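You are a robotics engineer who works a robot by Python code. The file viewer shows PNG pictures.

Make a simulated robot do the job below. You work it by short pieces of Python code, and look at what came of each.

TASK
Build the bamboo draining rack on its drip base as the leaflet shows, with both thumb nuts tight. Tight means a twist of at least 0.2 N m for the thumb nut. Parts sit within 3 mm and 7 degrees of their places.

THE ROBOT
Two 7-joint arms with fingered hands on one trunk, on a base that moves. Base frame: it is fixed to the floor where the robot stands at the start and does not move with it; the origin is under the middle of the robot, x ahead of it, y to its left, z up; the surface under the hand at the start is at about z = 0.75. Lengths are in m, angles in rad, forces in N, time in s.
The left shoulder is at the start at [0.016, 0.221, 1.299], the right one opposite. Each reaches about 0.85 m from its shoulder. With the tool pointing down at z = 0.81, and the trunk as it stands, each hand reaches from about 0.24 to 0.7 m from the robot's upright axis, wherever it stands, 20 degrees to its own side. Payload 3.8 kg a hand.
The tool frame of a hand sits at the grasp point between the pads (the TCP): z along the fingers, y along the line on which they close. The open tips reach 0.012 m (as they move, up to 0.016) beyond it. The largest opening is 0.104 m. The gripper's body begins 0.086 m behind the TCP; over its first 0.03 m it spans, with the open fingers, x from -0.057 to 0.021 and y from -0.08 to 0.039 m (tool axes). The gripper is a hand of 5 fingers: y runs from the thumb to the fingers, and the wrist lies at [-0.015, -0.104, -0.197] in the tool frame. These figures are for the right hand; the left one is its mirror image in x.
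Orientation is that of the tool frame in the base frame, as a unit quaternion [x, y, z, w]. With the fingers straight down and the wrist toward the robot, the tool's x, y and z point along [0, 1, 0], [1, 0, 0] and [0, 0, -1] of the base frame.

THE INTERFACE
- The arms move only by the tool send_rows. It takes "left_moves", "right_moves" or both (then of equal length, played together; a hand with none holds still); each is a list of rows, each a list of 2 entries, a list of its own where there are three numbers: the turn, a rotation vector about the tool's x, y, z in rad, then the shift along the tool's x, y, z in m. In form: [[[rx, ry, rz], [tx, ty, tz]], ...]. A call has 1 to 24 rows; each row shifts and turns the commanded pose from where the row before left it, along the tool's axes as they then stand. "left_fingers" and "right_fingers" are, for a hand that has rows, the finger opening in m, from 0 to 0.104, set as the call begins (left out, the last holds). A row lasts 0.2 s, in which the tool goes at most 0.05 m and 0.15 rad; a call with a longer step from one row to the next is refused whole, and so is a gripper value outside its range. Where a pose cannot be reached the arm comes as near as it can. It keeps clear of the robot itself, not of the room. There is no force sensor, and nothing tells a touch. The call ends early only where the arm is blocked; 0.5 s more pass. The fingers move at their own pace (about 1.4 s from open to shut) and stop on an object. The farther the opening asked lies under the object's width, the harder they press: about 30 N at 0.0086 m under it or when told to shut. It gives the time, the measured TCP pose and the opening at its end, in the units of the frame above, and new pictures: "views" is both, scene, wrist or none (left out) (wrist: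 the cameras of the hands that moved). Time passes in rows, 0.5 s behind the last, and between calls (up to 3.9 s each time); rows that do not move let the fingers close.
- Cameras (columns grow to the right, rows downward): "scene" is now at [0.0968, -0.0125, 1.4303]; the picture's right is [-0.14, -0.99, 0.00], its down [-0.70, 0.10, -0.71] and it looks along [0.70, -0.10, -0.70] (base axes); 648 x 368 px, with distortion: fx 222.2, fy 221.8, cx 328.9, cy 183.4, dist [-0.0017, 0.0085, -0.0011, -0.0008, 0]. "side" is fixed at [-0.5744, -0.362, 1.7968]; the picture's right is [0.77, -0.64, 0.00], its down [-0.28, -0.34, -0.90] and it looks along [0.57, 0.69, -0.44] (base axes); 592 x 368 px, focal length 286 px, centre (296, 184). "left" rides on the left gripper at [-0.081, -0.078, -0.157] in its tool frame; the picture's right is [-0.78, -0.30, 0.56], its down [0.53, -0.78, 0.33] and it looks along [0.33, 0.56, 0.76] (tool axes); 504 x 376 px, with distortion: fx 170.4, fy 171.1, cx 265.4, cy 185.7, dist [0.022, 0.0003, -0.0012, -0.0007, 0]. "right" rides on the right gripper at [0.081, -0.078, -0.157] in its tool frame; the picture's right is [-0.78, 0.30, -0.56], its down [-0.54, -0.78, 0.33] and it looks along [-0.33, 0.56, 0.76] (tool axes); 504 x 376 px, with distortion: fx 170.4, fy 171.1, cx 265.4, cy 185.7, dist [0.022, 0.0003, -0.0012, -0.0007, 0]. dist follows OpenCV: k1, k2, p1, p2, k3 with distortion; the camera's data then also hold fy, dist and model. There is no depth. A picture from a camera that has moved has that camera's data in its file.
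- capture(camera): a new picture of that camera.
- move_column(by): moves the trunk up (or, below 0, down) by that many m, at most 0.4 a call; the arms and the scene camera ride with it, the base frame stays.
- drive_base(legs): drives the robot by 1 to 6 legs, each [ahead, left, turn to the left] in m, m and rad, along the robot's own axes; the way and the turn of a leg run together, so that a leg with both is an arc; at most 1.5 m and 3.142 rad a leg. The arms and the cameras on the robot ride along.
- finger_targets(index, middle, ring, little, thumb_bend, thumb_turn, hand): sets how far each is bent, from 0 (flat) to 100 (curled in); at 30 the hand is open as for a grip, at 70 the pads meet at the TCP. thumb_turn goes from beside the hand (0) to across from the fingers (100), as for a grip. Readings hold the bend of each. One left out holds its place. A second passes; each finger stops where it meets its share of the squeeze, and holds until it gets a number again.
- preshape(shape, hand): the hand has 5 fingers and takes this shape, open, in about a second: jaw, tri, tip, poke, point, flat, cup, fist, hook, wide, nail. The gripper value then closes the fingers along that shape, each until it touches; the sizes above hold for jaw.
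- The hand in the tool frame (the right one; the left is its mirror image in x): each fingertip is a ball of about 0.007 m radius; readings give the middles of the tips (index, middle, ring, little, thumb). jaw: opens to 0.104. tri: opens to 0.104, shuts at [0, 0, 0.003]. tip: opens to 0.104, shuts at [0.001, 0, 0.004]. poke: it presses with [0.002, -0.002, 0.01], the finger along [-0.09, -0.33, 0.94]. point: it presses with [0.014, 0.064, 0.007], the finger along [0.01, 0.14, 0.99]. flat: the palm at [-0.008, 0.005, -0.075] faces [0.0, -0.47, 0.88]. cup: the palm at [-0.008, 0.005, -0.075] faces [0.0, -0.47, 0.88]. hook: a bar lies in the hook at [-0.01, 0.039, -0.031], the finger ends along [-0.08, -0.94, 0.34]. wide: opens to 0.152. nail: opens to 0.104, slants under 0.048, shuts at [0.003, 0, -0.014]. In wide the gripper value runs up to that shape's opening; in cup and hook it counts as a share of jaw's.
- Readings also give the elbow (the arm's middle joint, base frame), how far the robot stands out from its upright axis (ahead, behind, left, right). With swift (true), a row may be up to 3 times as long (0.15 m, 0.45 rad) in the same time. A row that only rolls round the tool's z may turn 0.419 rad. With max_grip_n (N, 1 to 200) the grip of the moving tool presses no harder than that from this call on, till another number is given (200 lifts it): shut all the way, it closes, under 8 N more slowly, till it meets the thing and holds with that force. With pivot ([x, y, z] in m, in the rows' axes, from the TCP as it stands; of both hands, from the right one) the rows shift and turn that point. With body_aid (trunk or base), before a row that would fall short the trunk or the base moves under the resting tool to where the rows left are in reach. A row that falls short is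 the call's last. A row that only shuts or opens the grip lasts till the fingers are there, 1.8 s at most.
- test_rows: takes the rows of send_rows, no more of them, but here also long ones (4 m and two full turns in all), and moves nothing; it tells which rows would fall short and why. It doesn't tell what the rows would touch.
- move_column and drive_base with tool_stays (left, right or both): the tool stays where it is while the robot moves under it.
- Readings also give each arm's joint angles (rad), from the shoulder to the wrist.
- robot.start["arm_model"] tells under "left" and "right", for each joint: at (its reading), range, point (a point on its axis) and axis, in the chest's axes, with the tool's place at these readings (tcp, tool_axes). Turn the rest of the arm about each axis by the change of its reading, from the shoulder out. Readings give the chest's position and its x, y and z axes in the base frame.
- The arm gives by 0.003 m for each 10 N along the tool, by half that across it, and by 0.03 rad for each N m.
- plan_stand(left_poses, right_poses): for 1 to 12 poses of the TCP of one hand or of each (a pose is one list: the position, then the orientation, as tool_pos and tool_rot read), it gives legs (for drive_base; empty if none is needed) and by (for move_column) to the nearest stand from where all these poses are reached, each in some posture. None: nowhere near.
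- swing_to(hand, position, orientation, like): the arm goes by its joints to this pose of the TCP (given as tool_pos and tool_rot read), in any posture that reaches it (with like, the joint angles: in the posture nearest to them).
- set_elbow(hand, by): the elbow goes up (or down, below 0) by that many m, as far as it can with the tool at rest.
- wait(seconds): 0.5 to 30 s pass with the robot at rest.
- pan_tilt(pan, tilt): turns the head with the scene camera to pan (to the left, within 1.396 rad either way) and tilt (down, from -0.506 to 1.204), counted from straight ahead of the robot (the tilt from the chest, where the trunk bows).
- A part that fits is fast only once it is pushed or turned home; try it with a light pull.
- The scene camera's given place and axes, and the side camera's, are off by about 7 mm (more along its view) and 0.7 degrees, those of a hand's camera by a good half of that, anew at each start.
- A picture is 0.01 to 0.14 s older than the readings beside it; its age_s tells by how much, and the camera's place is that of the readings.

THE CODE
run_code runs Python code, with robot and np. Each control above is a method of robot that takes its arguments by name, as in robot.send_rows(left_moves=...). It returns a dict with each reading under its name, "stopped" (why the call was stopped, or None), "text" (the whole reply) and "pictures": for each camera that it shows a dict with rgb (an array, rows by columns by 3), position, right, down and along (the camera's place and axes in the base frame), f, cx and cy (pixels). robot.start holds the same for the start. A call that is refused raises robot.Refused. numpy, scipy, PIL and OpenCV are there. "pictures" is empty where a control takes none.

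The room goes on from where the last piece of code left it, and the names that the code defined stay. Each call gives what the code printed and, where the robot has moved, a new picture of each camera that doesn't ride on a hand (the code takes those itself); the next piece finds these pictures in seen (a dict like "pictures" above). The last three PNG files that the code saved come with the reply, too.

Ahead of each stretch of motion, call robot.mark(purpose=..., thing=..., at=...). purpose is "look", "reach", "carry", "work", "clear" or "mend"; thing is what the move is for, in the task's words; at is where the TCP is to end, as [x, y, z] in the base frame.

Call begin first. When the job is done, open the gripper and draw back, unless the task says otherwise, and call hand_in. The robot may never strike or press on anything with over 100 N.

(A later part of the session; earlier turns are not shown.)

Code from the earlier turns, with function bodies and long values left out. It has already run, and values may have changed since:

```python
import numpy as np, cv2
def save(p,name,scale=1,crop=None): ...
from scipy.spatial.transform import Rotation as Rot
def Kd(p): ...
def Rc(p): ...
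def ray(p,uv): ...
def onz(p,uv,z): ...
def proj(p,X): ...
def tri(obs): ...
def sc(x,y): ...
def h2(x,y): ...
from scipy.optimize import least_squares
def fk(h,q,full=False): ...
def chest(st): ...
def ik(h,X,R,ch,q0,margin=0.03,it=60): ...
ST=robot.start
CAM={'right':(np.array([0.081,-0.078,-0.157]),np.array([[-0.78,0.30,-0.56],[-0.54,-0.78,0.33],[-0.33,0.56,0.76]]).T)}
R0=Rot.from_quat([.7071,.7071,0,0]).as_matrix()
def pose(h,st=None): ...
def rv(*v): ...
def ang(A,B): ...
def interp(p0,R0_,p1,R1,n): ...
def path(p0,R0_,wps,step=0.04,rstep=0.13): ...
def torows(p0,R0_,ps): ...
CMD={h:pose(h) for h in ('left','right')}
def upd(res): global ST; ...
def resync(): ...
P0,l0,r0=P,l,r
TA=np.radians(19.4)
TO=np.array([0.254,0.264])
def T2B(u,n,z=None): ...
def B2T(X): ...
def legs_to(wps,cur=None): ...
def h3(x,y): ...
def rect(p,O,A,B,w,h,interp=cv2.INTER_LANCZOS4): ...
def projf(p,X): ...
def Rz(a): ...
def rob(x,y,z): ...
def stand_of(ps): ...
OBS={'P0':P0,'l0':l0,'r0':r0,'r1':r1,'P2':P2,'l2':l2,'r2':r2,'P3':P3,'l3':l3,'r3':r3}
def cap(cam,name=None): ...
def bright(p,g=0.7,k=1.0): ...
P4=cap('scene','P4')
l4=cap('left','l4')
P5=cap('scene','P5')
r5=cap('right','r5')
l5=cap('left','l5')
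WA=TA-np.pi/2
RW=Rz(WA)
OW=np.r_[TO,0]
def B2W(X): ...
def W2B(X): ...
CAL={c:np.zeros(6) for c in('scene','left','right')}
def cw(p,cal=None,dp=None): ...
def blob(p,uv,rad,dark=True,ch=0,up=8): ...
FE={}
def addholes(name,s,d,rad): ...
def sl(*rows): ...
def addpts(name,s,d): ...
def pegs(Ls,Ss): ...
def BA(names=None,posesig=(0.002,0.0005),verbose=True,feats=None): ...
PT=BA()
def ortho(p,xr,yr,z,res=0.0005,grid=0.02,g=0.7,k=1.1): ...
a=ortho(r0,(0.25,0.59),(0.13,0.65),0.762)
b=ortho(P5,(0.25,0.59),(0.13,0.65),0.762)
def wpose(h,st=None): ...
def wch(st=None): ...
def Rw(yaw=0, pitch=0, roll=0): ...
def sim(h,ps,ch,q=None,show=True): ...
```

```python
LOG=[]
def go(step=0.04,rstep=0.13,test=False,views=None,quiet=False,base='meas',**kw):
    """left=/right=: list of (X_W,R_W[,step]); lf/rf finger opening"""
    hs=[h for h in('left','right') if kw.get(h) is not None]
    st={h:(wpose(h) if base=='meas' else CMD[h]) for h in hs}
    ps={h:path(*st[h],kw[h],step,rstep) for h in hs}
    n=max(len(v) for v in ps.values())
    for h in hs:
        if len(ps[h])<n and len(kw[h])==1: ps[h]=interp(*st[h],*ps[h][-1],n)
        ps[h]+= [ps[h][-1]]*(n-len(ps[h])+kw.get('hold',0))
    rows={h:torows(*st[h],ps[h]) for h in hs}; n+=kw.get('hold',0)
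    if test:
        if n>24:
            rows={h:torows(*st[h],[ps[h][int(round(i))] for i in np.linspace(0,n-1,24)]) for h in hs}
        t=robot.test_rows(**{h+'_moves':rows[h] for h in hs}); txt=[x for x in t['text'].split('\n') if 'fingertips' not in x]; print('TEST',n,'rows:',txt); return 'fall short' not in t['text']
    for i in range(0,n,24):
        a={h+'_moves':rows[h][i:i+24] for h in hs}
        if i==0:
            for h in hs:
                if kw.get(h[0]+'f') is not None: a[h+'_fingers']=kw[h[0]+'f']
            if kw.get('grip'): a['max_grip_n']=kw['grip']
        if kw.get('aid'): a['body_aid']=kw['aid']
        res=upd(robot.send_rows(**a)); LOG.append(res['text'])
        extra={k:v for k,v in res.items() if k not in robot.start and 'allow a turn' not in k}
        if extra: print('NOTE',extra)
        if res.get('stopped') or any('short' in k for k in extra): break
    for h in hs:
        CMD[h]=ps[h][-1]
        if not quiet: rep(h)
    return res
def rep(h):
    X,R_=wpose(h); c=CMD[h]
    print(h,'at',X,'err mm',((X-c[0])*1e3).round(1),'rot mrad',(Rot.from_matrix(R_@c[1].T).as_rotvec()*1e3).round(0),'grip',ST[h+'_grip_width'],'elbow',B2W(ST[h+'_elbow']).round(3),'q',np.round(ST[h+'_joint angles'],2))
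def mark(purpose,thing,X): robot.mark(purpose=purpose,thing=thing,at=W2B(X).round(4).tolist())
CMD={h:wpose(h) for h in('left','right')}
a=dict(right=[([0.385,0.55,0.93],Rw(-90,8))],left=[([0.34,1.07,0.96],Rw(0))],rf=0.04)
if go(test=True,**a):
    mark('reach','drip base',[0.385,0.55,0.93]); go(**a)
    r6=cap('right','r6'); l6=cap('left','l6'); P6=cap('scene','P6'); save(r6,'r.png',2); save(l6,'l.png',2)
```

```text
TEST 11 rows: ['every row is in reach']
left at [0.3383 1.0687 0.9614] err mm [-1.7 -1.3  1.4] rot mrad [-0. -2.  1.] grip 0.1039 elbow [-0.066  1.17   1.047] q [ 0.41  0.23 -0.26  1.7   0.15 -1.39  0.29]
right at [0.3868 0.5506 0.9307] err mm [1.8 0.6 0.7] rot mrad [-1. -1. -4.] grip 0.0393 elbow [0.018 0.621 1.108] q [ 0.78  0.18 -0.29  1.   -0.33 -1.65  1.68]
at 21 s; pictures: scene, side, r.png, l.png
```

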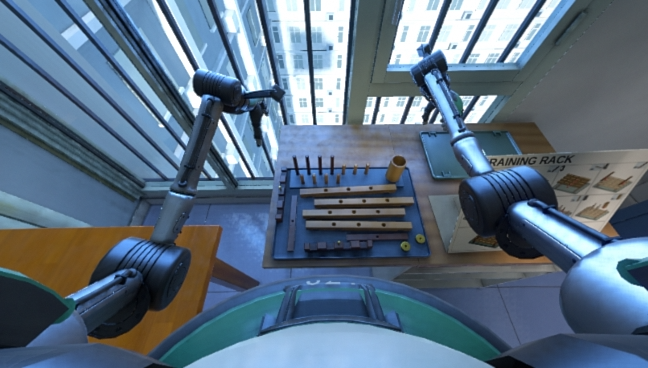

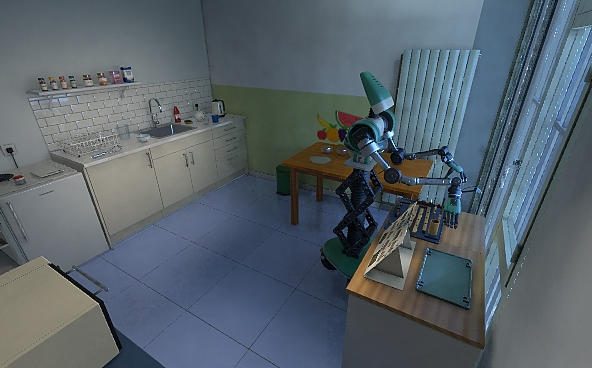

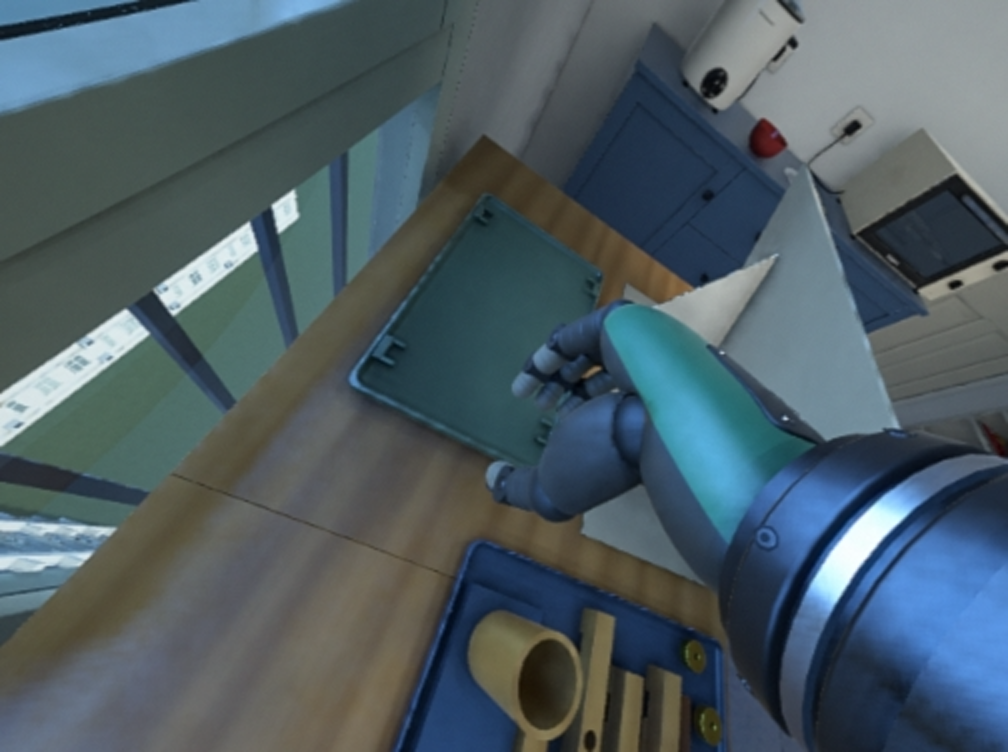

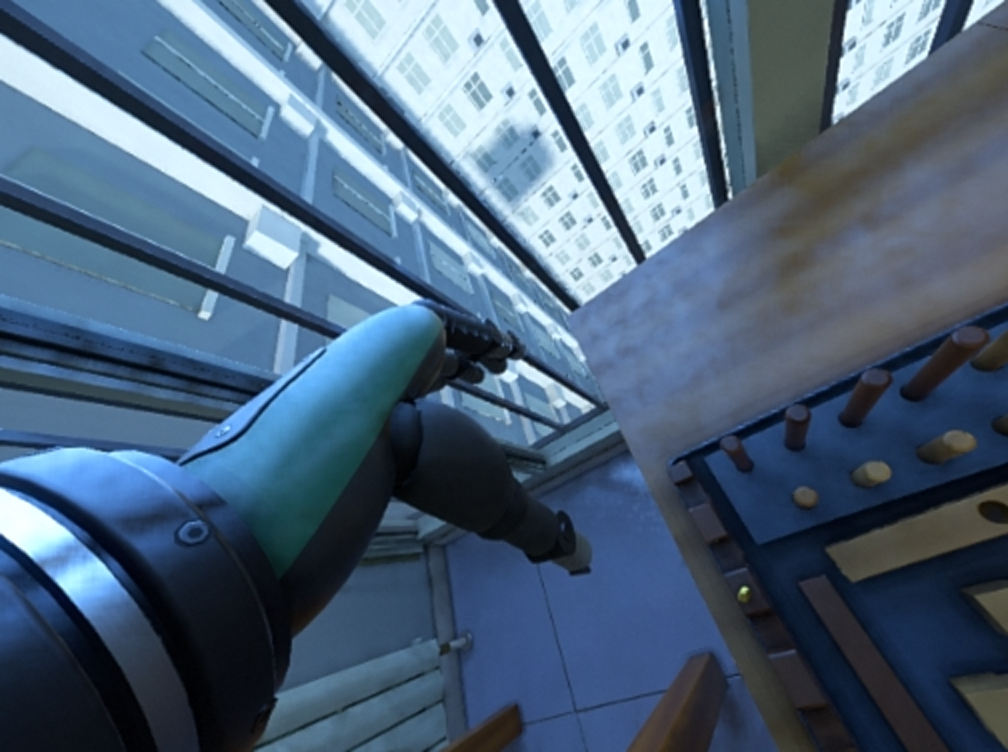

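```python
X,e=tri([(cw(r6),h2(808,167)),(cw(P5),h2(952,313)),(cw(P4),h2(877,213))]); print('leaflet top left',X,e)
print('bottom left',onz(cw(P6),[(447,253)],0.755))
mark('reach','drip base',[0.385,0.55,0.93])
res=upd(robot.move_column(by=-0.18,tool_stays='both')); print(res['text']); print(wch()); rep('left');rep('right')
```

```text
leaflet top left [0.2851 0.4656 0.9832] [array([-38.4,  99.7]), array([  9.9, -23. ]), array([ 12.9, -13.7])]
bottom left [[0.0319 0.5393 0.755 ]]
time: 24.7
left_tool_pos: [1.3734, 0.3, 0.9621]
left_tool_rot: [0.985, 0.17, 0.0, 0.003]
left_grip_width: 0.1039
left_shape: jaw
left_bend: [30.0, 30.0, 30.0, 30.0, 30.0, 97.0]
left_fingertips: [[-0.0061, 0.0584, 0.0035], [0.0102, 0.059, 0.0039], [0.0284, 0.06, -0.0005], [0.0431, 0.057, -0.0196], [-0.0004, -0.0591, 0.0021]]
left_joint angles: [0.852, 0.218, -0.195, 1.984, 0.229, -1.95, 0.288]
left_elbow: [1.3676, 0.6042, 0.9012]
right_tool_pos: [0.9008, 0.0826, 0.933]
right_tool_rot: [0.814, -0.576, 0.057, 0.042]
right_grip_width: 0.0393
right_shape: jaw
right_bend: [55.0, 55.0, 55.0, 55.0, 56.0, 100.0]
right_fingertips: [[0.0062, 0.0268, 0.0038], [-0.0113, 0.0264, 0.0036], [-0.0278, 0.0273, -0.0002], [-0.042, 0.0295, -0.0121], [0.0006, -0.0277, 0.0028]]
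right_joint angles: [1.005, 0.007, 0.017, 1.482, -0.737, -2.014, 1.173]
right_elbow: [0.9045, 0.4059, 0.9292]
trunk travel left (down, up): [-0.189, 0.267]
robot x, y, heading: [1.015, 0.7634, -1.238]
stands out: [0.63, 0.38, 0.343, 0.398]
chest position: [1.0275, 0.7404, 1.1153]
chest axes: [[0.3218, -0.9283, -0.186], [0.9448, 0.3275, 0.0], [0.0609, -0.1758, 0.9825]]
head pan, tilt: [-0.002, 0.998]
(array([-0.1924,  0.8878,  1.1153]), array([[ 0.9825,  0.0049,  0.186 ],
       [-0.0048,  0.9999, -0.001 ],
       [-0.186 ,  0.    ,  0.9825]]))
left at [0.3379 1.0678 0.9621] err mm [-2.1 -2.2  2.1] rot mrad [-1. -6.  3.] grip 0.1039 elbow [0.049 1.163 0.901] q [ 0.85  0.22 -0.2   1.98  0.23 -1.95  0.29]
right at [0.3859 0.5498 0.933 ] err mm [ 0.9 -0.2  3. ] rot mrad [-3. -2.  0.] grip 0.0393 elbow [0.082 0.661 0.929] q [ 1.    0.01  0.02  1.48 -0.74 -2.01  1.17]
at 25 s; pictures: scene, side
```

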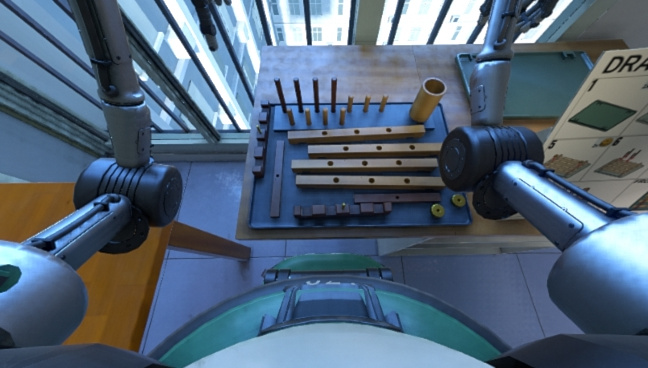

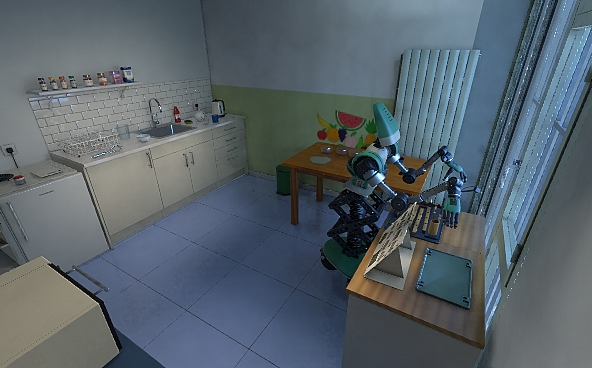

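```python
P7=cap('scene','P7')
def disc(p,C,rad,win=2.2,dark=True,res=None,ch=0,thr=0.5,normal=None):
    """find a dark/bright disc of radius rad near 3D point C (horizontal plane); returns pixel of its centre, offset, area ratio"""
    c=cw(p); res=res or rad/20; n=int(2*win*rad/res)|1; h=n*res/2
    if (projf(c,[C])[0]<4).any() or projf(c,[C])[0][0]>p['rgb'].shape[1]-5 or projf(c,[C])[0][1]>p['rgb'].shape[0]-5 or (np.array(C)-c['position'])@c['along']<0.02: return None
    pf={**c,'rgb':p['rgb'].astype(np.float32)}
    im=rect(pf,np.array(C)+[h,h,0],np.array([0,-2*h,0]),np.array([-2*h,0,0]),n,n,cv2.INTER_CUBIC)
    w=im[...,ch] if ch is not None else im.mean(2)
    if not dark: w=-w
    m0=n//2; yy,xx=np.mgrid[:n,:n]; cx=cy=m0; R_=rad/res
    ws=cv2.GaussianBlur(w,(0,0),R_*0.5)-cv2.GaussianBlur(w,(0,0),R_*0.9); ws[np.hypot(xx-m0,yy-m0)>(win-1.3)*R_]=1e9
    cy,cx=np.unravel_index(ws.argmin(),ws.shape)
    for it in range(6):
        d=np.hypot(xx-cx,yy-cy); lo=np.median(w[d<0.5*R_]); hi=np.median(w[(d>1.35*R_)&(d<1.7*R_)])
        if hi-lo<6: return None
        wt=np.clip((lo+(thr+.15)*(hi-lo)-w)/(0.3*(hi-lo)),0,1)*(d<1.45*R_)
        if wt.sum()<1: return None
        cx=(wt*xx).sum()/wt.sum(); cy=(wt*yy).sum()/wt.sum()
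    X=np.array(C)+[(m0-cy)*res,(m0-cx)*res,0]
    return projf(c,[X])[0],X-C,wt.sum()/(np.pi*R_**2),hi-lo
def auto(name,keys,rad=0.0058,add=True,**kw):
    out=[]
    for k in keys:
        d=disc(OBS[name],PT[k],rad,**kw)
        if d is None: continue
        ok=0.6<d[2]<1.4 and np.linalg.norm(d[1])<0.006
        out.append(f'{k}:{(d[1][:2]*1e3).round(1)} a{d[2]:.2f}{"" if ok else " X"}')
        if ok and add: FE.setdefault(k,{})[name]=d[0]
    print(name,' '.join(out))
SK=[k for k in PT if k[0]=='S']
for n in ('P4','P5','l4','l5','r4','r5'): auto(n,[k for k in SK if n in FE[k]])
auto('P6',SK); auto('P7',SK); auto('l6',['S1a']); auto('r6',['S1c'])
addholes('r6',2,{'nut1':(709,724),'nut2':(695,657)},3)
addpts('r6',2,{'cup':(549,684),'tfr':(484,135),'seam':(172,474)})
addpts('P5',2,{'tfr':(1069,246)}); addpts('l5',3,{'seam':(1140,85)}); addpts('r5',3,{'seam':(735,570)}); addpts('l4',2,{'seam':(672,45)})
addpts('l6',2,{**pegs([(730,445),(797,415),(877,380),(971,339)],[(806,497),(876,472),(959,441)]),'tfl':(567,315),'studA':(742,597)})
addpts('P7',1,{'tfl':(259,45.5),'tnl':(233,239),'dine':(174,178)})
del FE['dine']['P7']
PT=BA()
print({k:PT[k].round(4).tolist() for k in('S1a','S1c','S4a','nut1','nut2','cup','tfl','tfr','tnl','seam','L1','p1')})
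save(P7,'a.png',4,(225,30,500,250))
X,e=tri([(cw(r6),h2(778,254)),(cw(P5),h2(952,313)),(cw(P4),h2(877,213))]); print('leaflet top left',X,e)
print(onz(cw(P7),[(328,268)],0.74))
```

```text
P4 S1a:[ 0.2 -0.2] a0.83 S1b:[ 0.1 -0.2] a0.87 S1c:[0.1 0. ] a0.77 S2a:[ 0.4 -0.3] a0.81 S2b:[ 0.3 -0.3] a0.81 S2c:[0. 0.] a0.82 S3a:[ 0.6 -0. ] a0.85 S3b:[ 0.6 -0. ] a0.81 S3c:[ 0.2 -0.3] a0.83 S4a:[ 1.1 -0.6] a0.76 S4b:[-0.1 -0.2] a0.82 S4c:[ 0.1 -0. ] a0.79
P5 S1a:[0.4 0.4] a0.85 S1b:[-0.2  0. ] a0.84 S2a:[0.2 0.2] a0.86 S2b:[ 2.3 -8.1] a1.18 X S3a:[0.3 0.1] a0.82 S3b:[0.5 0. ] a0.90 S3c:[0.3 0.3] a0.83 S4a:[0.3 0.1] a0.79 S4b:[0.3 0.1] a0.83 S4c:[-0.9  0.1] a0.85
l4 S1a:[0.3 0.2] a0.96 S1b:[-0.1  0.1] a0.92 S1c:[0.  0.2] a0.96 S2a:[-0.2  0.3] a0.99 S2b:[-0.   0.1] a0.94 S2c:[-0.1  0.2] a1.07 S3a:[0.2 0.3] a0.94 S3b:[-0.   0.2] a0.94 S3c:[0.1 0.2] a1.03 S4a:[0.3 0.1] a1.01 S4b:[0.1 0.2] a1.01 S4c:[-0.1 -0.1] a1.07
l5 S1a:[-0.2  0.2] a1.04 S1b:[-0.   0.2] a1.05 S1c:[-0.   0.1] a1.06 S2a:[ 0. -0.] a1.11 S2b:[0.1 0.2] a1.10 S2c:[0.  0.1] a1.10 S3a:[ 0.2 -0. ] a1.10 S3b:[ 0.2 -0. ] a1.12 S3c:[ 0.2 -0.1] a1.10 S4a:[ 0.2 -0.2] a1.10 S4b:[ 0.1 -0.1] a1.10
r4 S1a:[ 0.2 -0.1] a0.99 S1b:[ 0.7 -0.1] a0.87 S1c:[ 0.3 -0.3] a0.84 S2a:[ 0.1 -0.1] a0.97 S2b:[ 0.3 -0.1] a0.97 S2c:[ 0.6 -0.3] a0.94 S3a:[-0.  -0.1] a1.07 S3b:[-0.  -0.1] a1.02 S3c:[-0.  -0.2] a0.94 S4a:[ 0.1 -0.1] a1.12 S4b:[-0.1 -0. ] a1.05 S4c:[0.2 0.2] a1.01
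r5 S1a:[ 0.  -0.2] a1.17 S1b:[ 0.  -0.1] a1.08 S1c:[ 0.1 -0.1] a1.05 S2a:[ 0.1 -0.1] a1.14 S2b:[0.2 0.1] a1.12 S2c:[ 0.1 -0.1] a1.07 S3a:[ 0.1 -0.2] a1.15 S3b:[ 0.1 -0.1] a1.17 S3c:[ 0.  -0.1] a1.13 S4c:[-8.4  1.3] a1.08 X
P6 S1a:[0.4 0. ] a0.85 S1b:[-0.2 -0.1] a0.87 S1c:[-0.3  0.2] a0.76 S2a:[-0.2  0. ] a0.85 S2b:[-0.1 -0.1] a0.83 S2c:[ 0.4 -0.1] a0.84 S3a:[ 0.1 -0.2] a0.83 S3b:[ 0.5 -0.3] a0.91 S3c:[0.5 0. ] a0.81 S4a:[ 0.2 -0.1] a0.86 S4b:[ 0.1 -0.1] a0.87 S4c:[-0.9 -0.4] a0.82
P7 S1a:[ 0.1 -1.2] a0.93 S1b:[-0.4 -1.1] a0.96 S1c:[ 0.2 -0.9] a0.94 S2a:[ 0.3 -1.1] a0.93 S2b:[ 0.1 -0.7] a0.95 S2c:[ 0.  -0.5] a0.97 S3a:[ 0.8 -1.1] a1.04 S3b:[ 0.4 -1.2] a1.04 S3c:[ 0.7 -0.9] a0.96 S4a:[ 0.8 -1.6] a1.03 S4b:[ 0.7 -1.2] a0.97 S4c:[ 0.1 -1.1] a0.98
l6 
r6 
scene [ 6.9  9.6 10.4 -0.7 -1.6  0.3] +- [3.  3.  3.2 2.6 2.1 2.8]
left [-8.8 -4.2 -4.2  2.3 -1.7  2.8] +- [3.3 3.4 3.4 2.  2.  2.8]
right [-7.6  3.5  2.6  4.7  0.6 -0.7] +- [3.5 3.1 3.  2.5 1.9 1.9]
P4 rms 0.19 [ 0.7 -0.9 -0.8 -0.3 -0.  -0.3] []
P5 rms 0.32 [-0.1  0.4  0.3 -0.1 -0.   0.2] [('studB', [-0.8, -0.6]), ('dine', [-0.6, -1.0])]
P6 rms 0.08 [-0.1  0.3  0.3  0.  -0.  -0.1] []
P7 rms 0.58 [-0.3 -0.7 -0.8  0.1  0.1 -0.1] [('tfl', [2.8, -0.2]), ('tnl', [1.1, -0.1])]
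l4 rms 0.31 [ 1.4 -1.2 -3.1  1.  -0.3 -0.7] [('studB', [-1.3, 0.5])]
l5 rms 0.38 [-0.4  0.   0.1 -0.1 -0.  -0.1] [('studB', [0.9, -2.3])]
l6 rms 0.32 [0.4 0.5 1.6 0.  0.  0.1] [('tfl', [-0.2, 1.2])]
r4 rms 0.16 [ 0.8 -2.  -0.   0.   0.4  0.3] []
r5 rms 0.23 [-0.4  0.8  0.9  0.  -0.  -0. ] []
r6 rms 0.17 [-0.1  0.5 -1.7 -0.1  0.   0. ] []
{'S1a': [0.2357, 0.8898, 0.7815], 'S1c': [0.2425, 0.7406, 0.7797], 'S4a': [0.1172, 0.8669, 0.7816], 'nut1': [0.0508, 0.66, 0.7693], 'nut2': [0.0702, 0.6113, 0.7693], 'cup': [0.2918, 0.6579, 0.8593], 'tfl': [0.5718, 1.0709, 0.7505], 'tfr': [0.5637, 0.0066, 0.7512], 'tnl': [0.0038, 1.0721, 0.7553], 'seam': [0.5707, 0.6209, 0.7459], 'L1': [0.3118, 0.9864, 0.8651], 'p1': [0.2734, 0.9664, 0.8191]}
leaflet top left [0.2724 0.4632 0.9709] [array([-26.4,  61.4]), array([  8.8, -16.5]), array([12.1, -7.8])]
[[-0.054   0.8861  0.74  ]]
at 25 s; pictures: a.png
```

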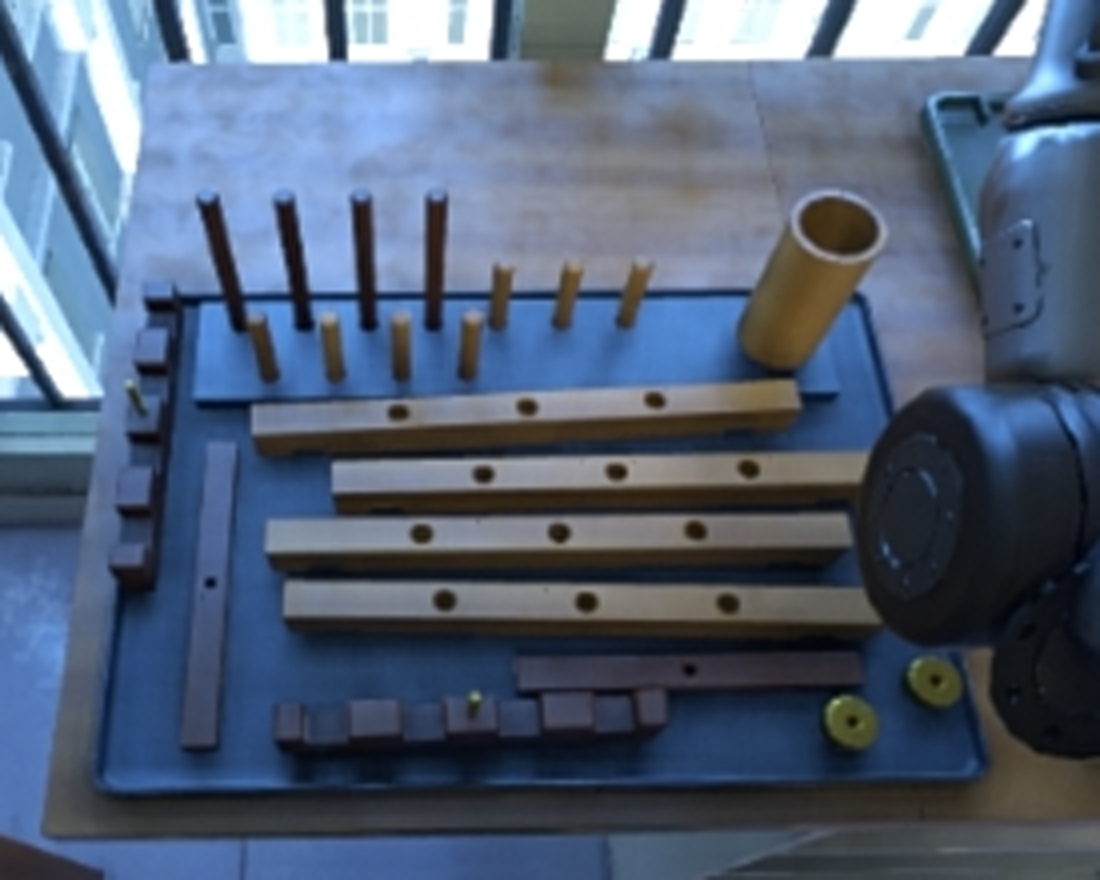

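```python
FE['tfl']['P7']=np.array([262.1,45.4]);FE['tnl']['P7']=np.array([235.4,238.4]); FE['studB'].pop('l5',None)
PT=BA(verbose=False); print({k:(v*1e3).round(1) for k,v in CAL.items()})
def overlay(p,lines=(),pts=(),scale=3,crop=None,g=0.7,k=1.1,raw=False,col=(255,40,40)):
    c=p if raw else cw(p); H,W_=p['rgb'].shape[:2]; crop=crop or (0,0,W_,H)
    crop=(max(0,int(crop[0])),max(0,int(crop[1])),min(W_,int(crop[2])),min(H,int(crop[3])))
    im=cv2.resize(np.ascontiguousarray(bright(p,g,k)[crop[1]:crop[3],crop[0]:crop[2]]),None,fx=scale,fy=scale,interpolation=cv2.INTER_CUBIC)
    f=lambda X:np.clip((projf(c,X)-crop[:2]+.5)*scale-.5,-1e4,1e4)
    for L_ in lines:
        cc=col
        if isinstance(L_,tuple): L_,cc=L_
        cv2.polylines(im,[(f(L_)*16).astype(np.int32)],False,cc,1,cv2.LINE_AA,4)
    for X in pts: cv2.circle(im,tuple((f([X])[0]*16).astype(int).tolist()),32,(0,255,0),-1,cv2.LINE_AA,4)
    return im
def circ(C,r_,ax=(0,0,1),n=32):
    ax=np.array(ax,float);a=np.cross(ax,[1,0,0] if abs(ax[0])<.9 else [0,1,0]);a/=np.linalg.norm(a);b=np.cross(ax,a);t=np.linspace(0,2*np.pi,n+1)
    return np.array(C)+r_*(np.outer(np.cos(t),a)+np.outer(np.sin(t),b))
def armpts(h,st):
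    ch=wch(st); x,r_,pts,ax=fk(h,st[h+'_joint angles'],True); return np.vstack([pts,x])@ch[1].T+ch[0],ax@ch[1].T
ims=[]
for p in (P7,P6):
    L_=[];Q=[]
    for h in('left','right'):
        pts,ax=armpts(h,p['st']); L_+=[pts,circ(pts[3]+0.05*ax[3],0.05,ax[3]),circ(pts[3]-0.05*ax[3],0.05,ax[3])];Q+=list(pts)
    ims.append(overlay(p,L_,Q,2))
save(np.vstack(ims),'a.png')
Sd=cap('side'); Sd2={**Sd,'position':B2W(Sd['position']),**{k:RW.T@Sd[k] for k in('right','down','along')}}
pts,ax=armpts('right',ST)
save(overlay(Sd2,[pts,circ(pts[3],0.05,ax[3])],pts,6,(320,130,490,290),raw=True),'s.png')
```

```text
{'scene': array([ 6.2,  7.1,  9.1,  0.5, -1.8, -1.4]), 'left': array([-7. , -3. , -6.4,  1.7, -0.4,  3.5]), 'right': array([-6.7,  3.5,  1.4,  4.3,  0.8, -1. ])}
at 25 s; pictures: a.png, s.png
```

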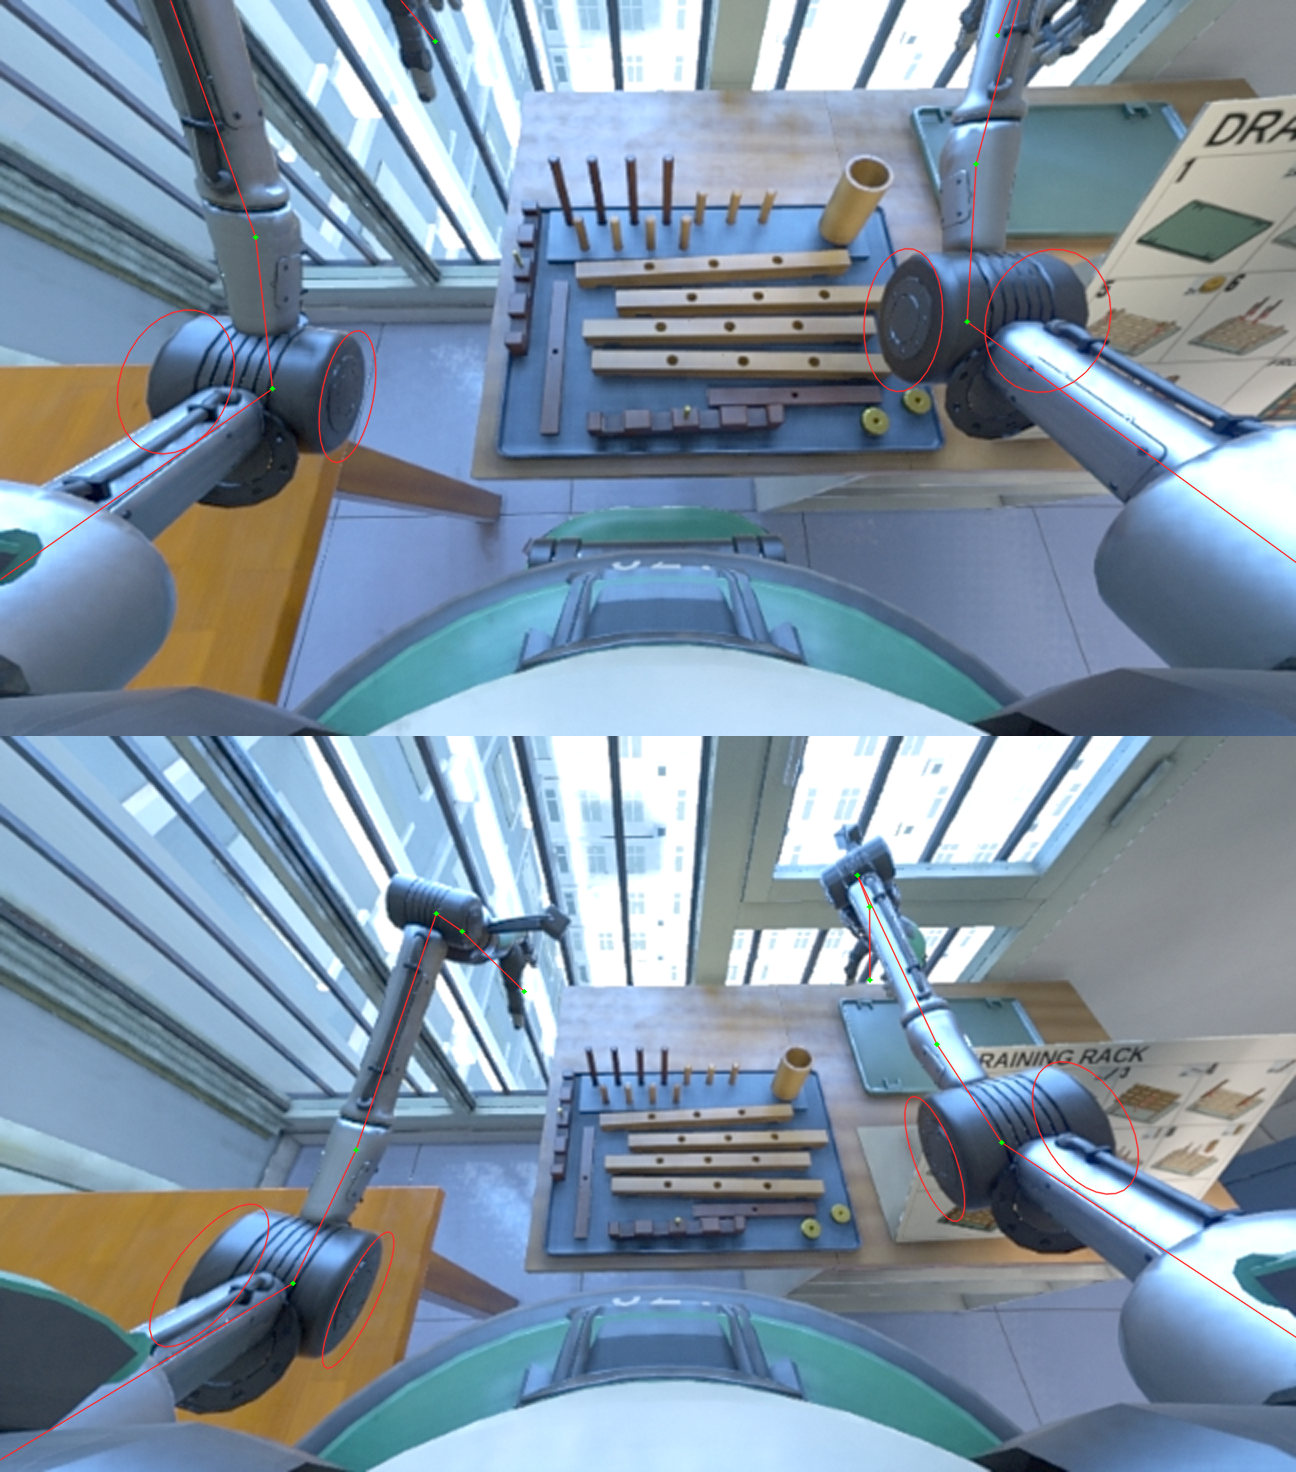

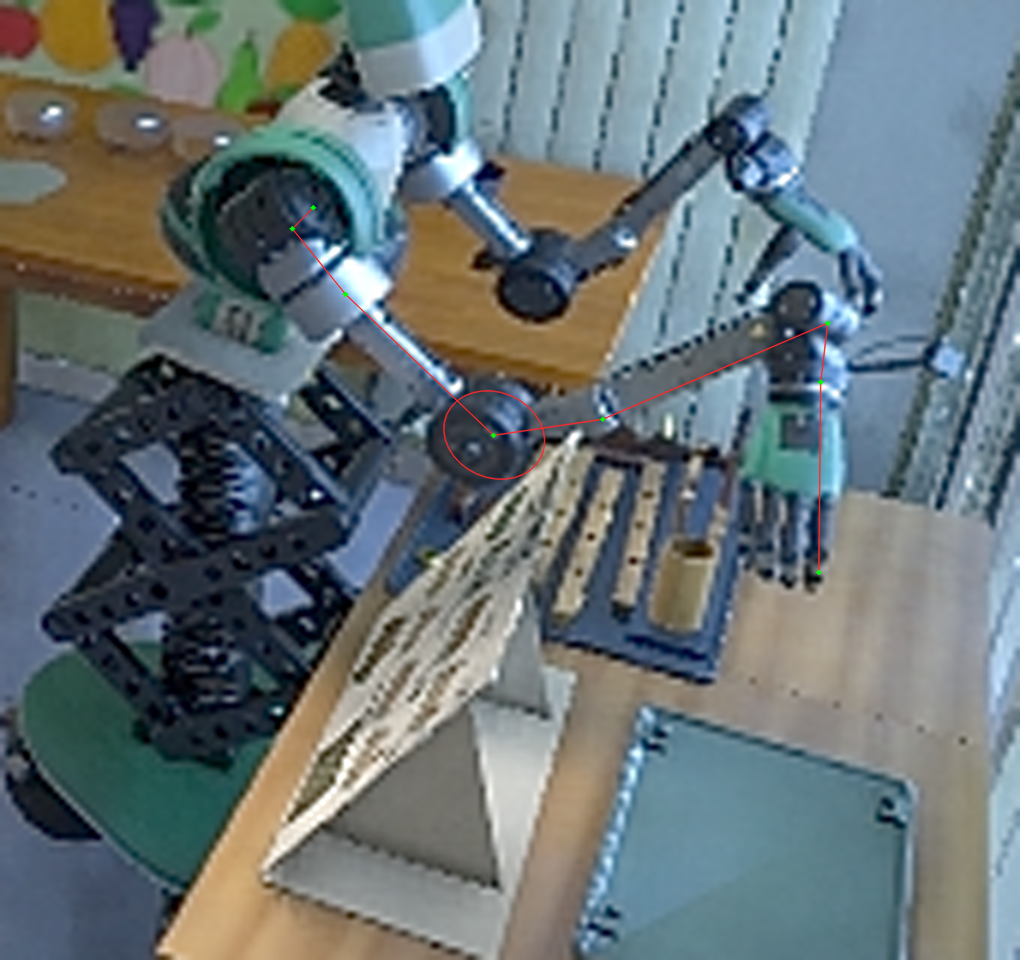

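```python
def rrect(C,hx,hy,r_,z,yaw=0):
    pts=[]
    for k,(sx,sy) in enumerate(((1,1),(-1,1),(-1,-1),(1,-1))):
        t=np.linspace(k*np.pi/2,(k+1)*np.pi/2,5); pts+=list(np.c_[sx*(hx-r_)+r_*np.cos(t),sy*(hy-r_)+r_*np.sin(t)])
    pts=np.array(pts+pts[:1]); 
    pts=np.vstack([np.linspace(a,b,max(2,int(np.linalg.norm(a-b)/0.01)),endpoint=False) for a,b in zip(pts[:-1],pts[1:])]+[pts[:1]])
    return np.c_[pts,np.zeros(len(pts))]@Rz(yaw).T+[C[0],C[1],z]
a=dict(right=[([0.40,0.516,0.81],Rw(-90,5))])
o=sim('right',path(*wpose('right'),a['right']),wch())
if go(test=True,**a):
    mark('reach','drip base',[0.40,0.516,0.81]); go(**a)
    r8=cap('right','r8'); P8=cap('scene','P8')
    L_=[rrect((0.396,0.337),0.113,0.18,0.01,0.766),(rrect((0.396,0.337),0.113,0.18,0.01,0.751),(255,255,0))]
    save(overlay(r8,L_,[],4,(100,80,400,330)),'r.png'); save(overlay(r6,L_,[],6,(160,85,320,250)),'b.png')
```

```text
right maxerr 0.0 q [ 0.89  0.03  0.09  1.27 -0.68 -1.76  1.3 ] elbow [0.0561 0.6531 0.904 ] wrist [0.3678 0.6205 1.0053]
TEST 4 rows: ['every row is in reach']
right at [0.4011 0.5146 0.8081] err mm [ 1.1 -1.4 -1.9] rot mrad [-1. -2. -2.] grip 0.0393 elbow [0.06  0.653 0.904] q [ 0.89  0.03  0.09  1.26 -0.68 -1.76  1.3 ]
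at 26 s; pictures: scene, side, r.png, b.png
```

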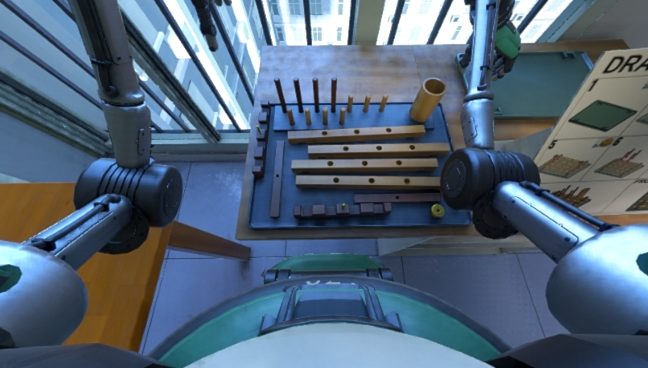

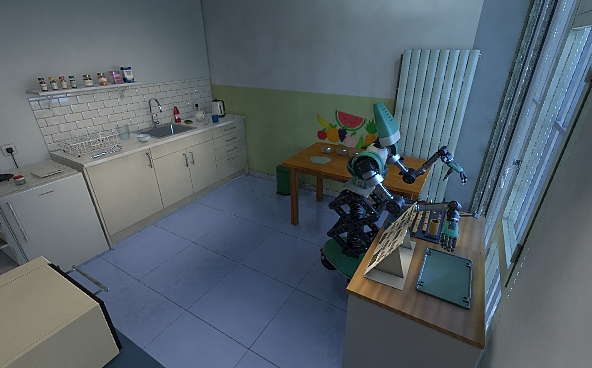

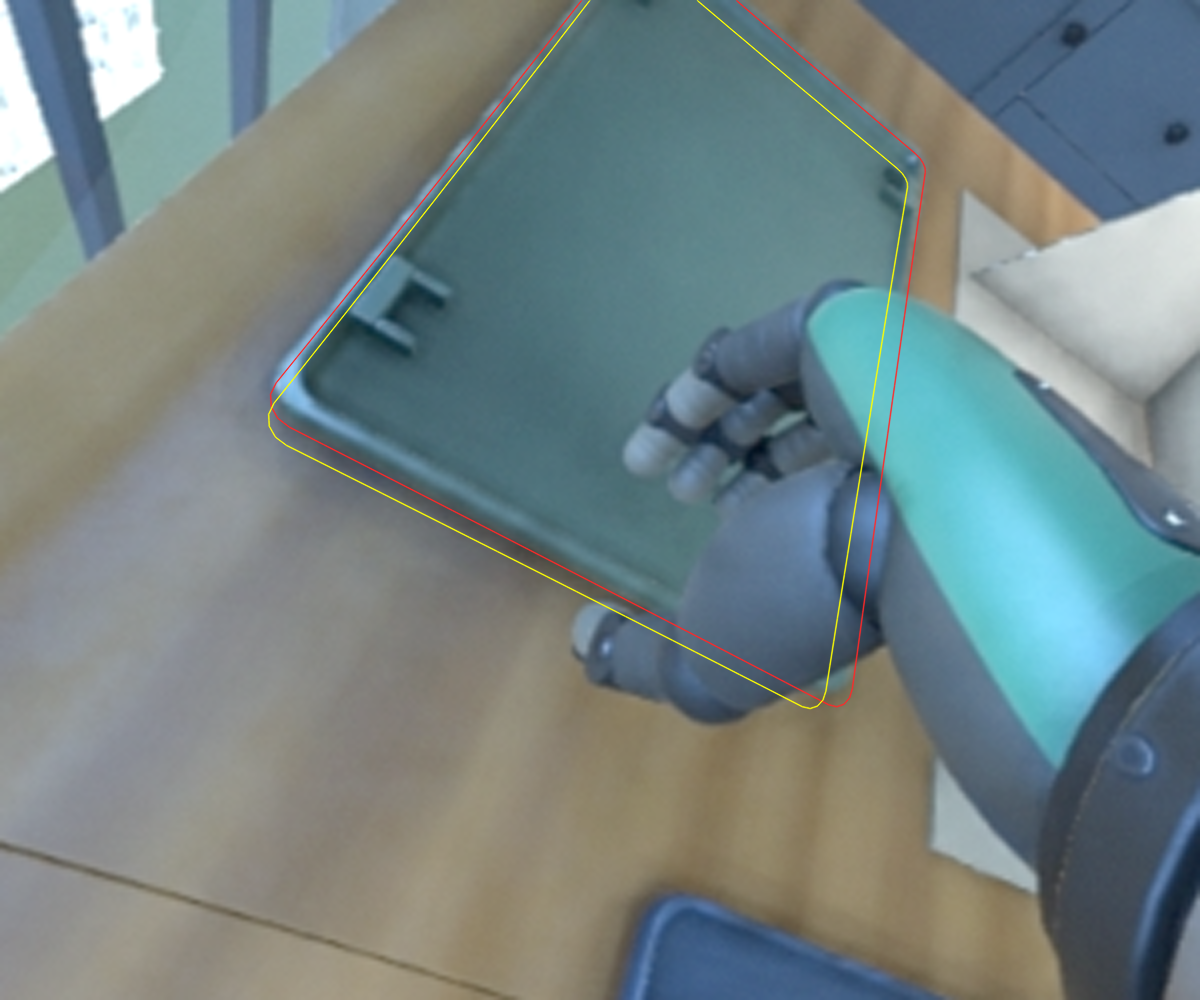

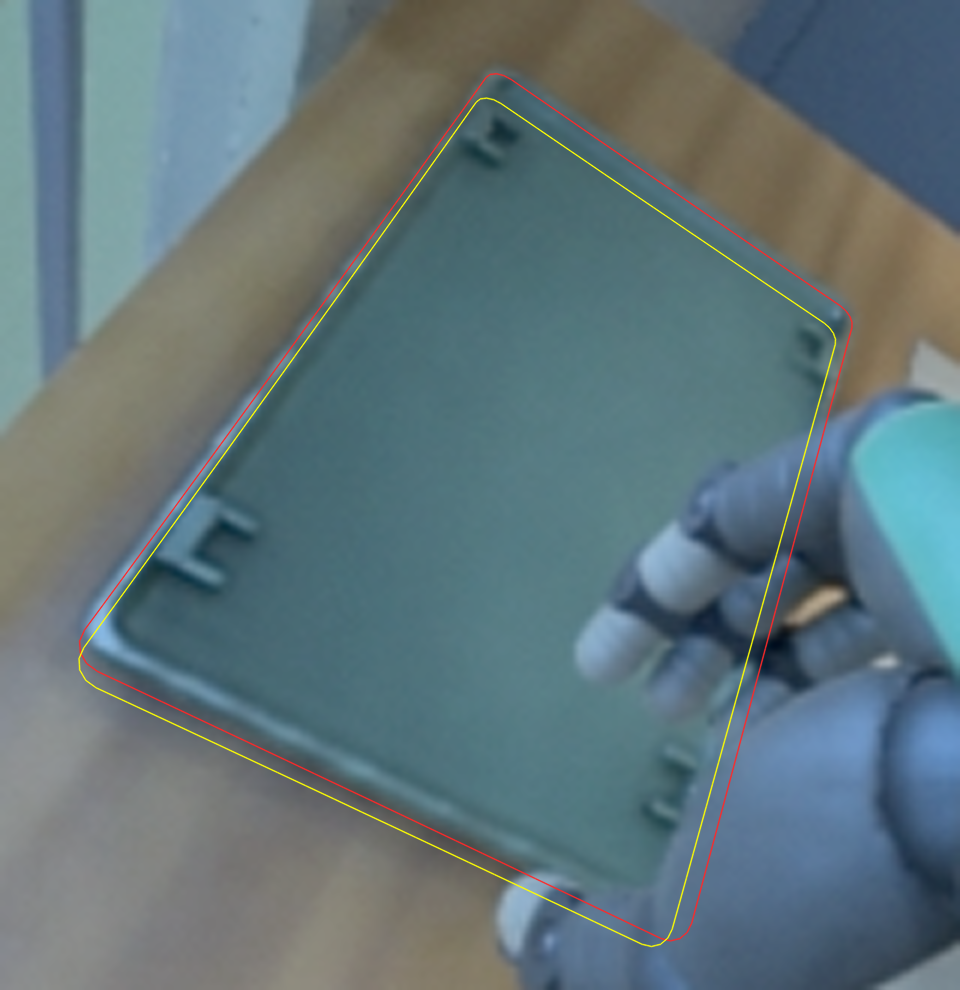

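```python
mark('reach','drip base',[0.40,0.509,0.7685])
go(right=[([0.40,0.509,0.785],Rw(-90,3),0.03),([0.40,0.509,0.7685],Rw(-90,3),0.009)])
def grip(h,w,n=None,rows=1):
    a={h+'_moves':[[[0,0,0],[0,0,0]]]*rows,h+'_fingers':w}
    if n: a['max_grip_n']=n
    res=upd(robot.send_rows(**a)); LOG.append(res['text']); print(h,'grip',ST[h+'_grip_width'],'bend',ST[h+'_bend'],'tips',(np.array(ST[h+'_fingertips'])*1e3).round(1).tolist()); return res
grip('right',0.0,25); rep('right')
r9=cap('right','r9'); P9=cap('scene','P9')
mark('work','drip base',[0.404,0.516,0.7685])
go(right=[([0.404,0.516,0.7685],Rw(-90,3),0.004)],base='cmd')
r10=cap('right','r10'); P10=cap('scene','P10')
L_=[rrect((0.396,0.333),0.113,0.178,0.01,0.765)]
save(np.hstack([overlay(r9,L_,[],3,(100,50,340,330)),overlay(r10,L_,[],3,(100,50,340,330))]),'r.png')
```

```text
right at [0.3989 0.5098 0.772 ] err mm [-1.1  0.8  3.5] rot mrad [-4.  3.  1.] grip 0.0395 elbow [0.051 0.654 0.9  ] q [ 0.87  0.04  0.1   1.18 -0.68 -1.7   1.33]
right grip 0.0 bend [68.0, 70.0, 70.0, 71.0, 69.0, 100.0] tips [[5.7, 6.9, 4.8], [-11.6, 7.9, 3.7], [-27.8, 6.2, -0.8], [-42.9, 4.5, -12.0], [-0.4, -8.7, 3.3]]
right at [0.3977 0.5095 0.7718] err mm [-2.3  0.5  3.3] rot mrad [-4.  3. -0.] grip 0.0 elbow [0.055 0.653 0.899] q [ 0.87  0.04  0.1   1.18 -0.68 -1.7   1.33]
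right at [0.4018 0.5118 0.7765] err mm [-2.2 -4.2  8. ] rot mrad [-12.  -3.  -6.] grip 0.0 elbow [0.056 0.654 0.903] q [ 0.89  0.03  0.09  1.16 -0.69 -1.7   1.34]
at 30 s; pictures: scene, side, r.png
```

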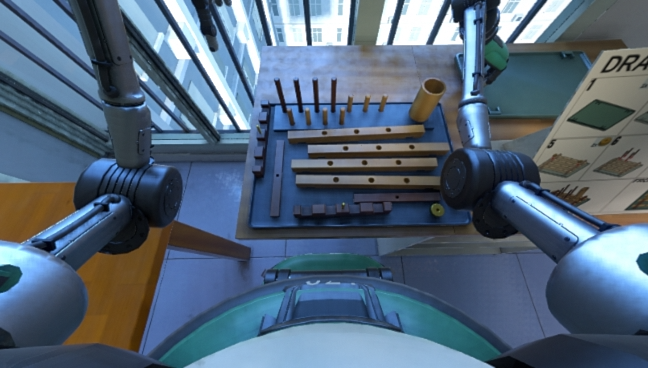

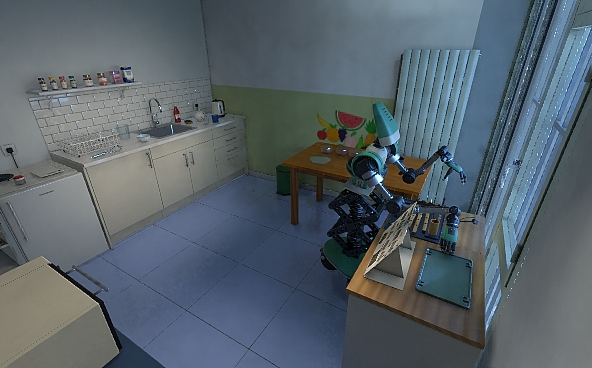

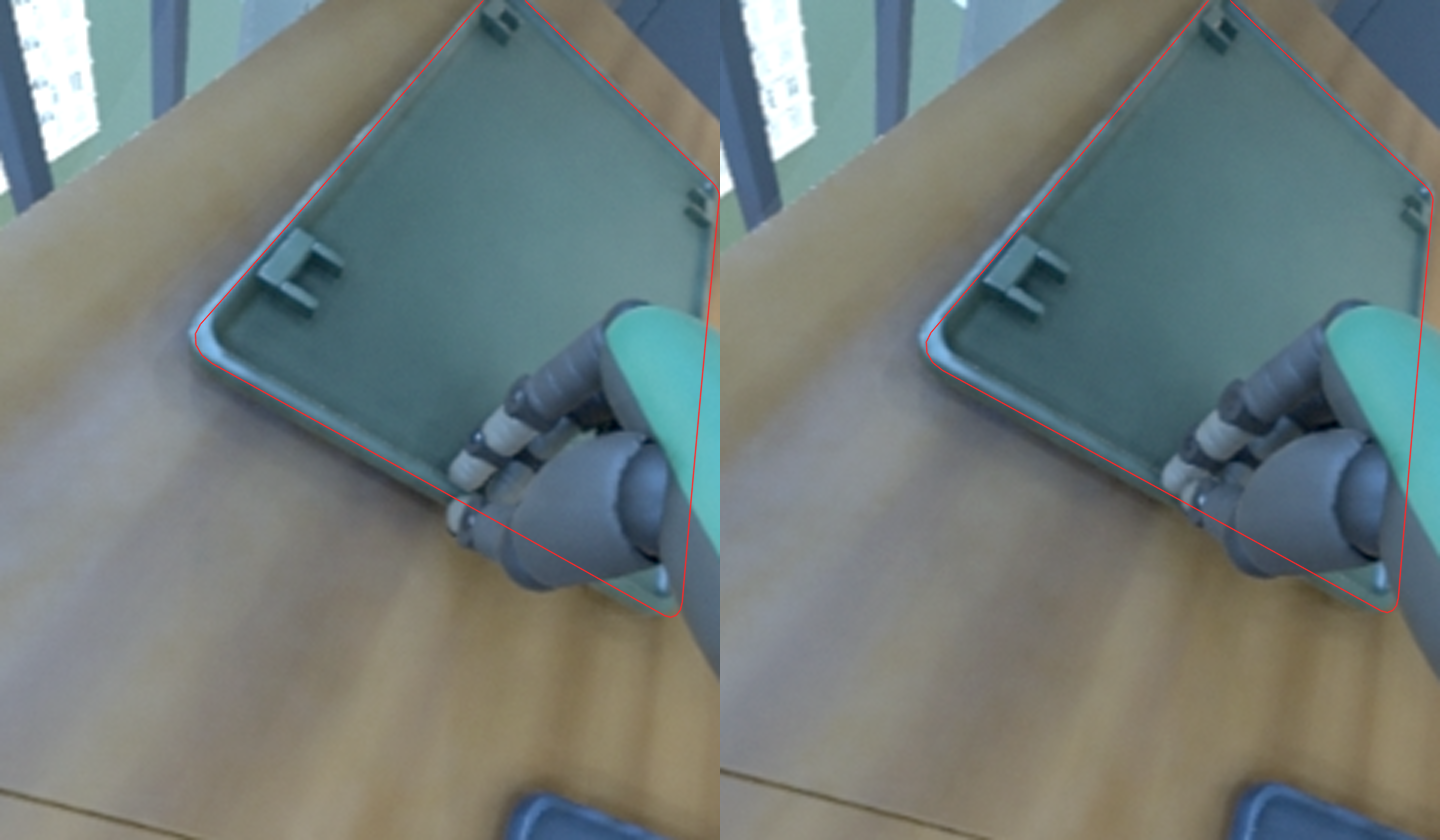

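```python
print(ST['right_fingertips'],ST['right_bend'])
save(np.vstack([bright(p)[40:125,445:600] for p in (P8,P9,P10)]),'a.png',5)
def shift(a,b,box):
    f=lambda p:cv2.cvtColor(p['rgb'],cv2.COLOR_RGB2GRAY)[box[1]:box[3],box[0]:box[2]].astype(np.float32)
    w=np.eye(2,3,dtype=np.float32); cc,w=cv2.findTransformECC(f(a),f(b),w,cv2.MOTION_TRANSLATION,(3,100,1e-5),None,1); return w[:,2].round(2),round(cc,3)
for nm,box in (('base far right',(555,46,596,66)),('base near',(505,108,545,124)),('tray',(280,120,420,220)),('leaflet',(575,90,640,160))):
    print(nm,shift(P7,P8,box),shift(P8,P9,box),shift(P9,P10,box))
print(wch(P8['st'])[0],wch(P9['st'])[0],wch(P10['st'])[0])
save(np.hstack([bright(p)[110:240,150:280] for p in (r9,r10)]),'r.png',6)
```

```text
[[0.0076, 0.0046, 0.0038], [-0.0114, 0.0068, 0.0038], [-0.028, 0.0062, 0.0], [-0.0432, 0.0022, -0.0116], [-0.0006, 0.0006, -0.0001]] [70.0, 70.0, 70.0, 72.0, 74.0, 100.0]
base far right (array([ 0.17, -0.16], dtype=float32), 0.967) (array([-0.41,  0.11], dtype=float32), 0.939) (array([-0.98, -0.02], dtype=float32), 0.976)
base near (array([ 0.18, -0.03], dtype=float32), 0.989) (array([-1.3 ,  0.05], dtype=float32), 0.996) (array([-2.99, -0.33], dtype=float32), 0.874)
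tray (array([-0.03,  0.09], dtype=float32), 0.997) (array([ 0.02, -0.15], dtype=float32), 0.996) (array([-0.21, -0.26], dtype=float32), 0.993)
leaflet (array([0.31, 0.12], dtype=float32), 0.992) (array([-0.51, -0.22], dtype=float32), 0.99) (array([-1.06, -0.45], dtype=float32), 0.97)
[-0.1921  0.8878  1.1153] [-0.1928  0.8879  1.1153] [-0.1951  0.8864  1.1141]
at 30 s; pictures: a.png, r.png
```

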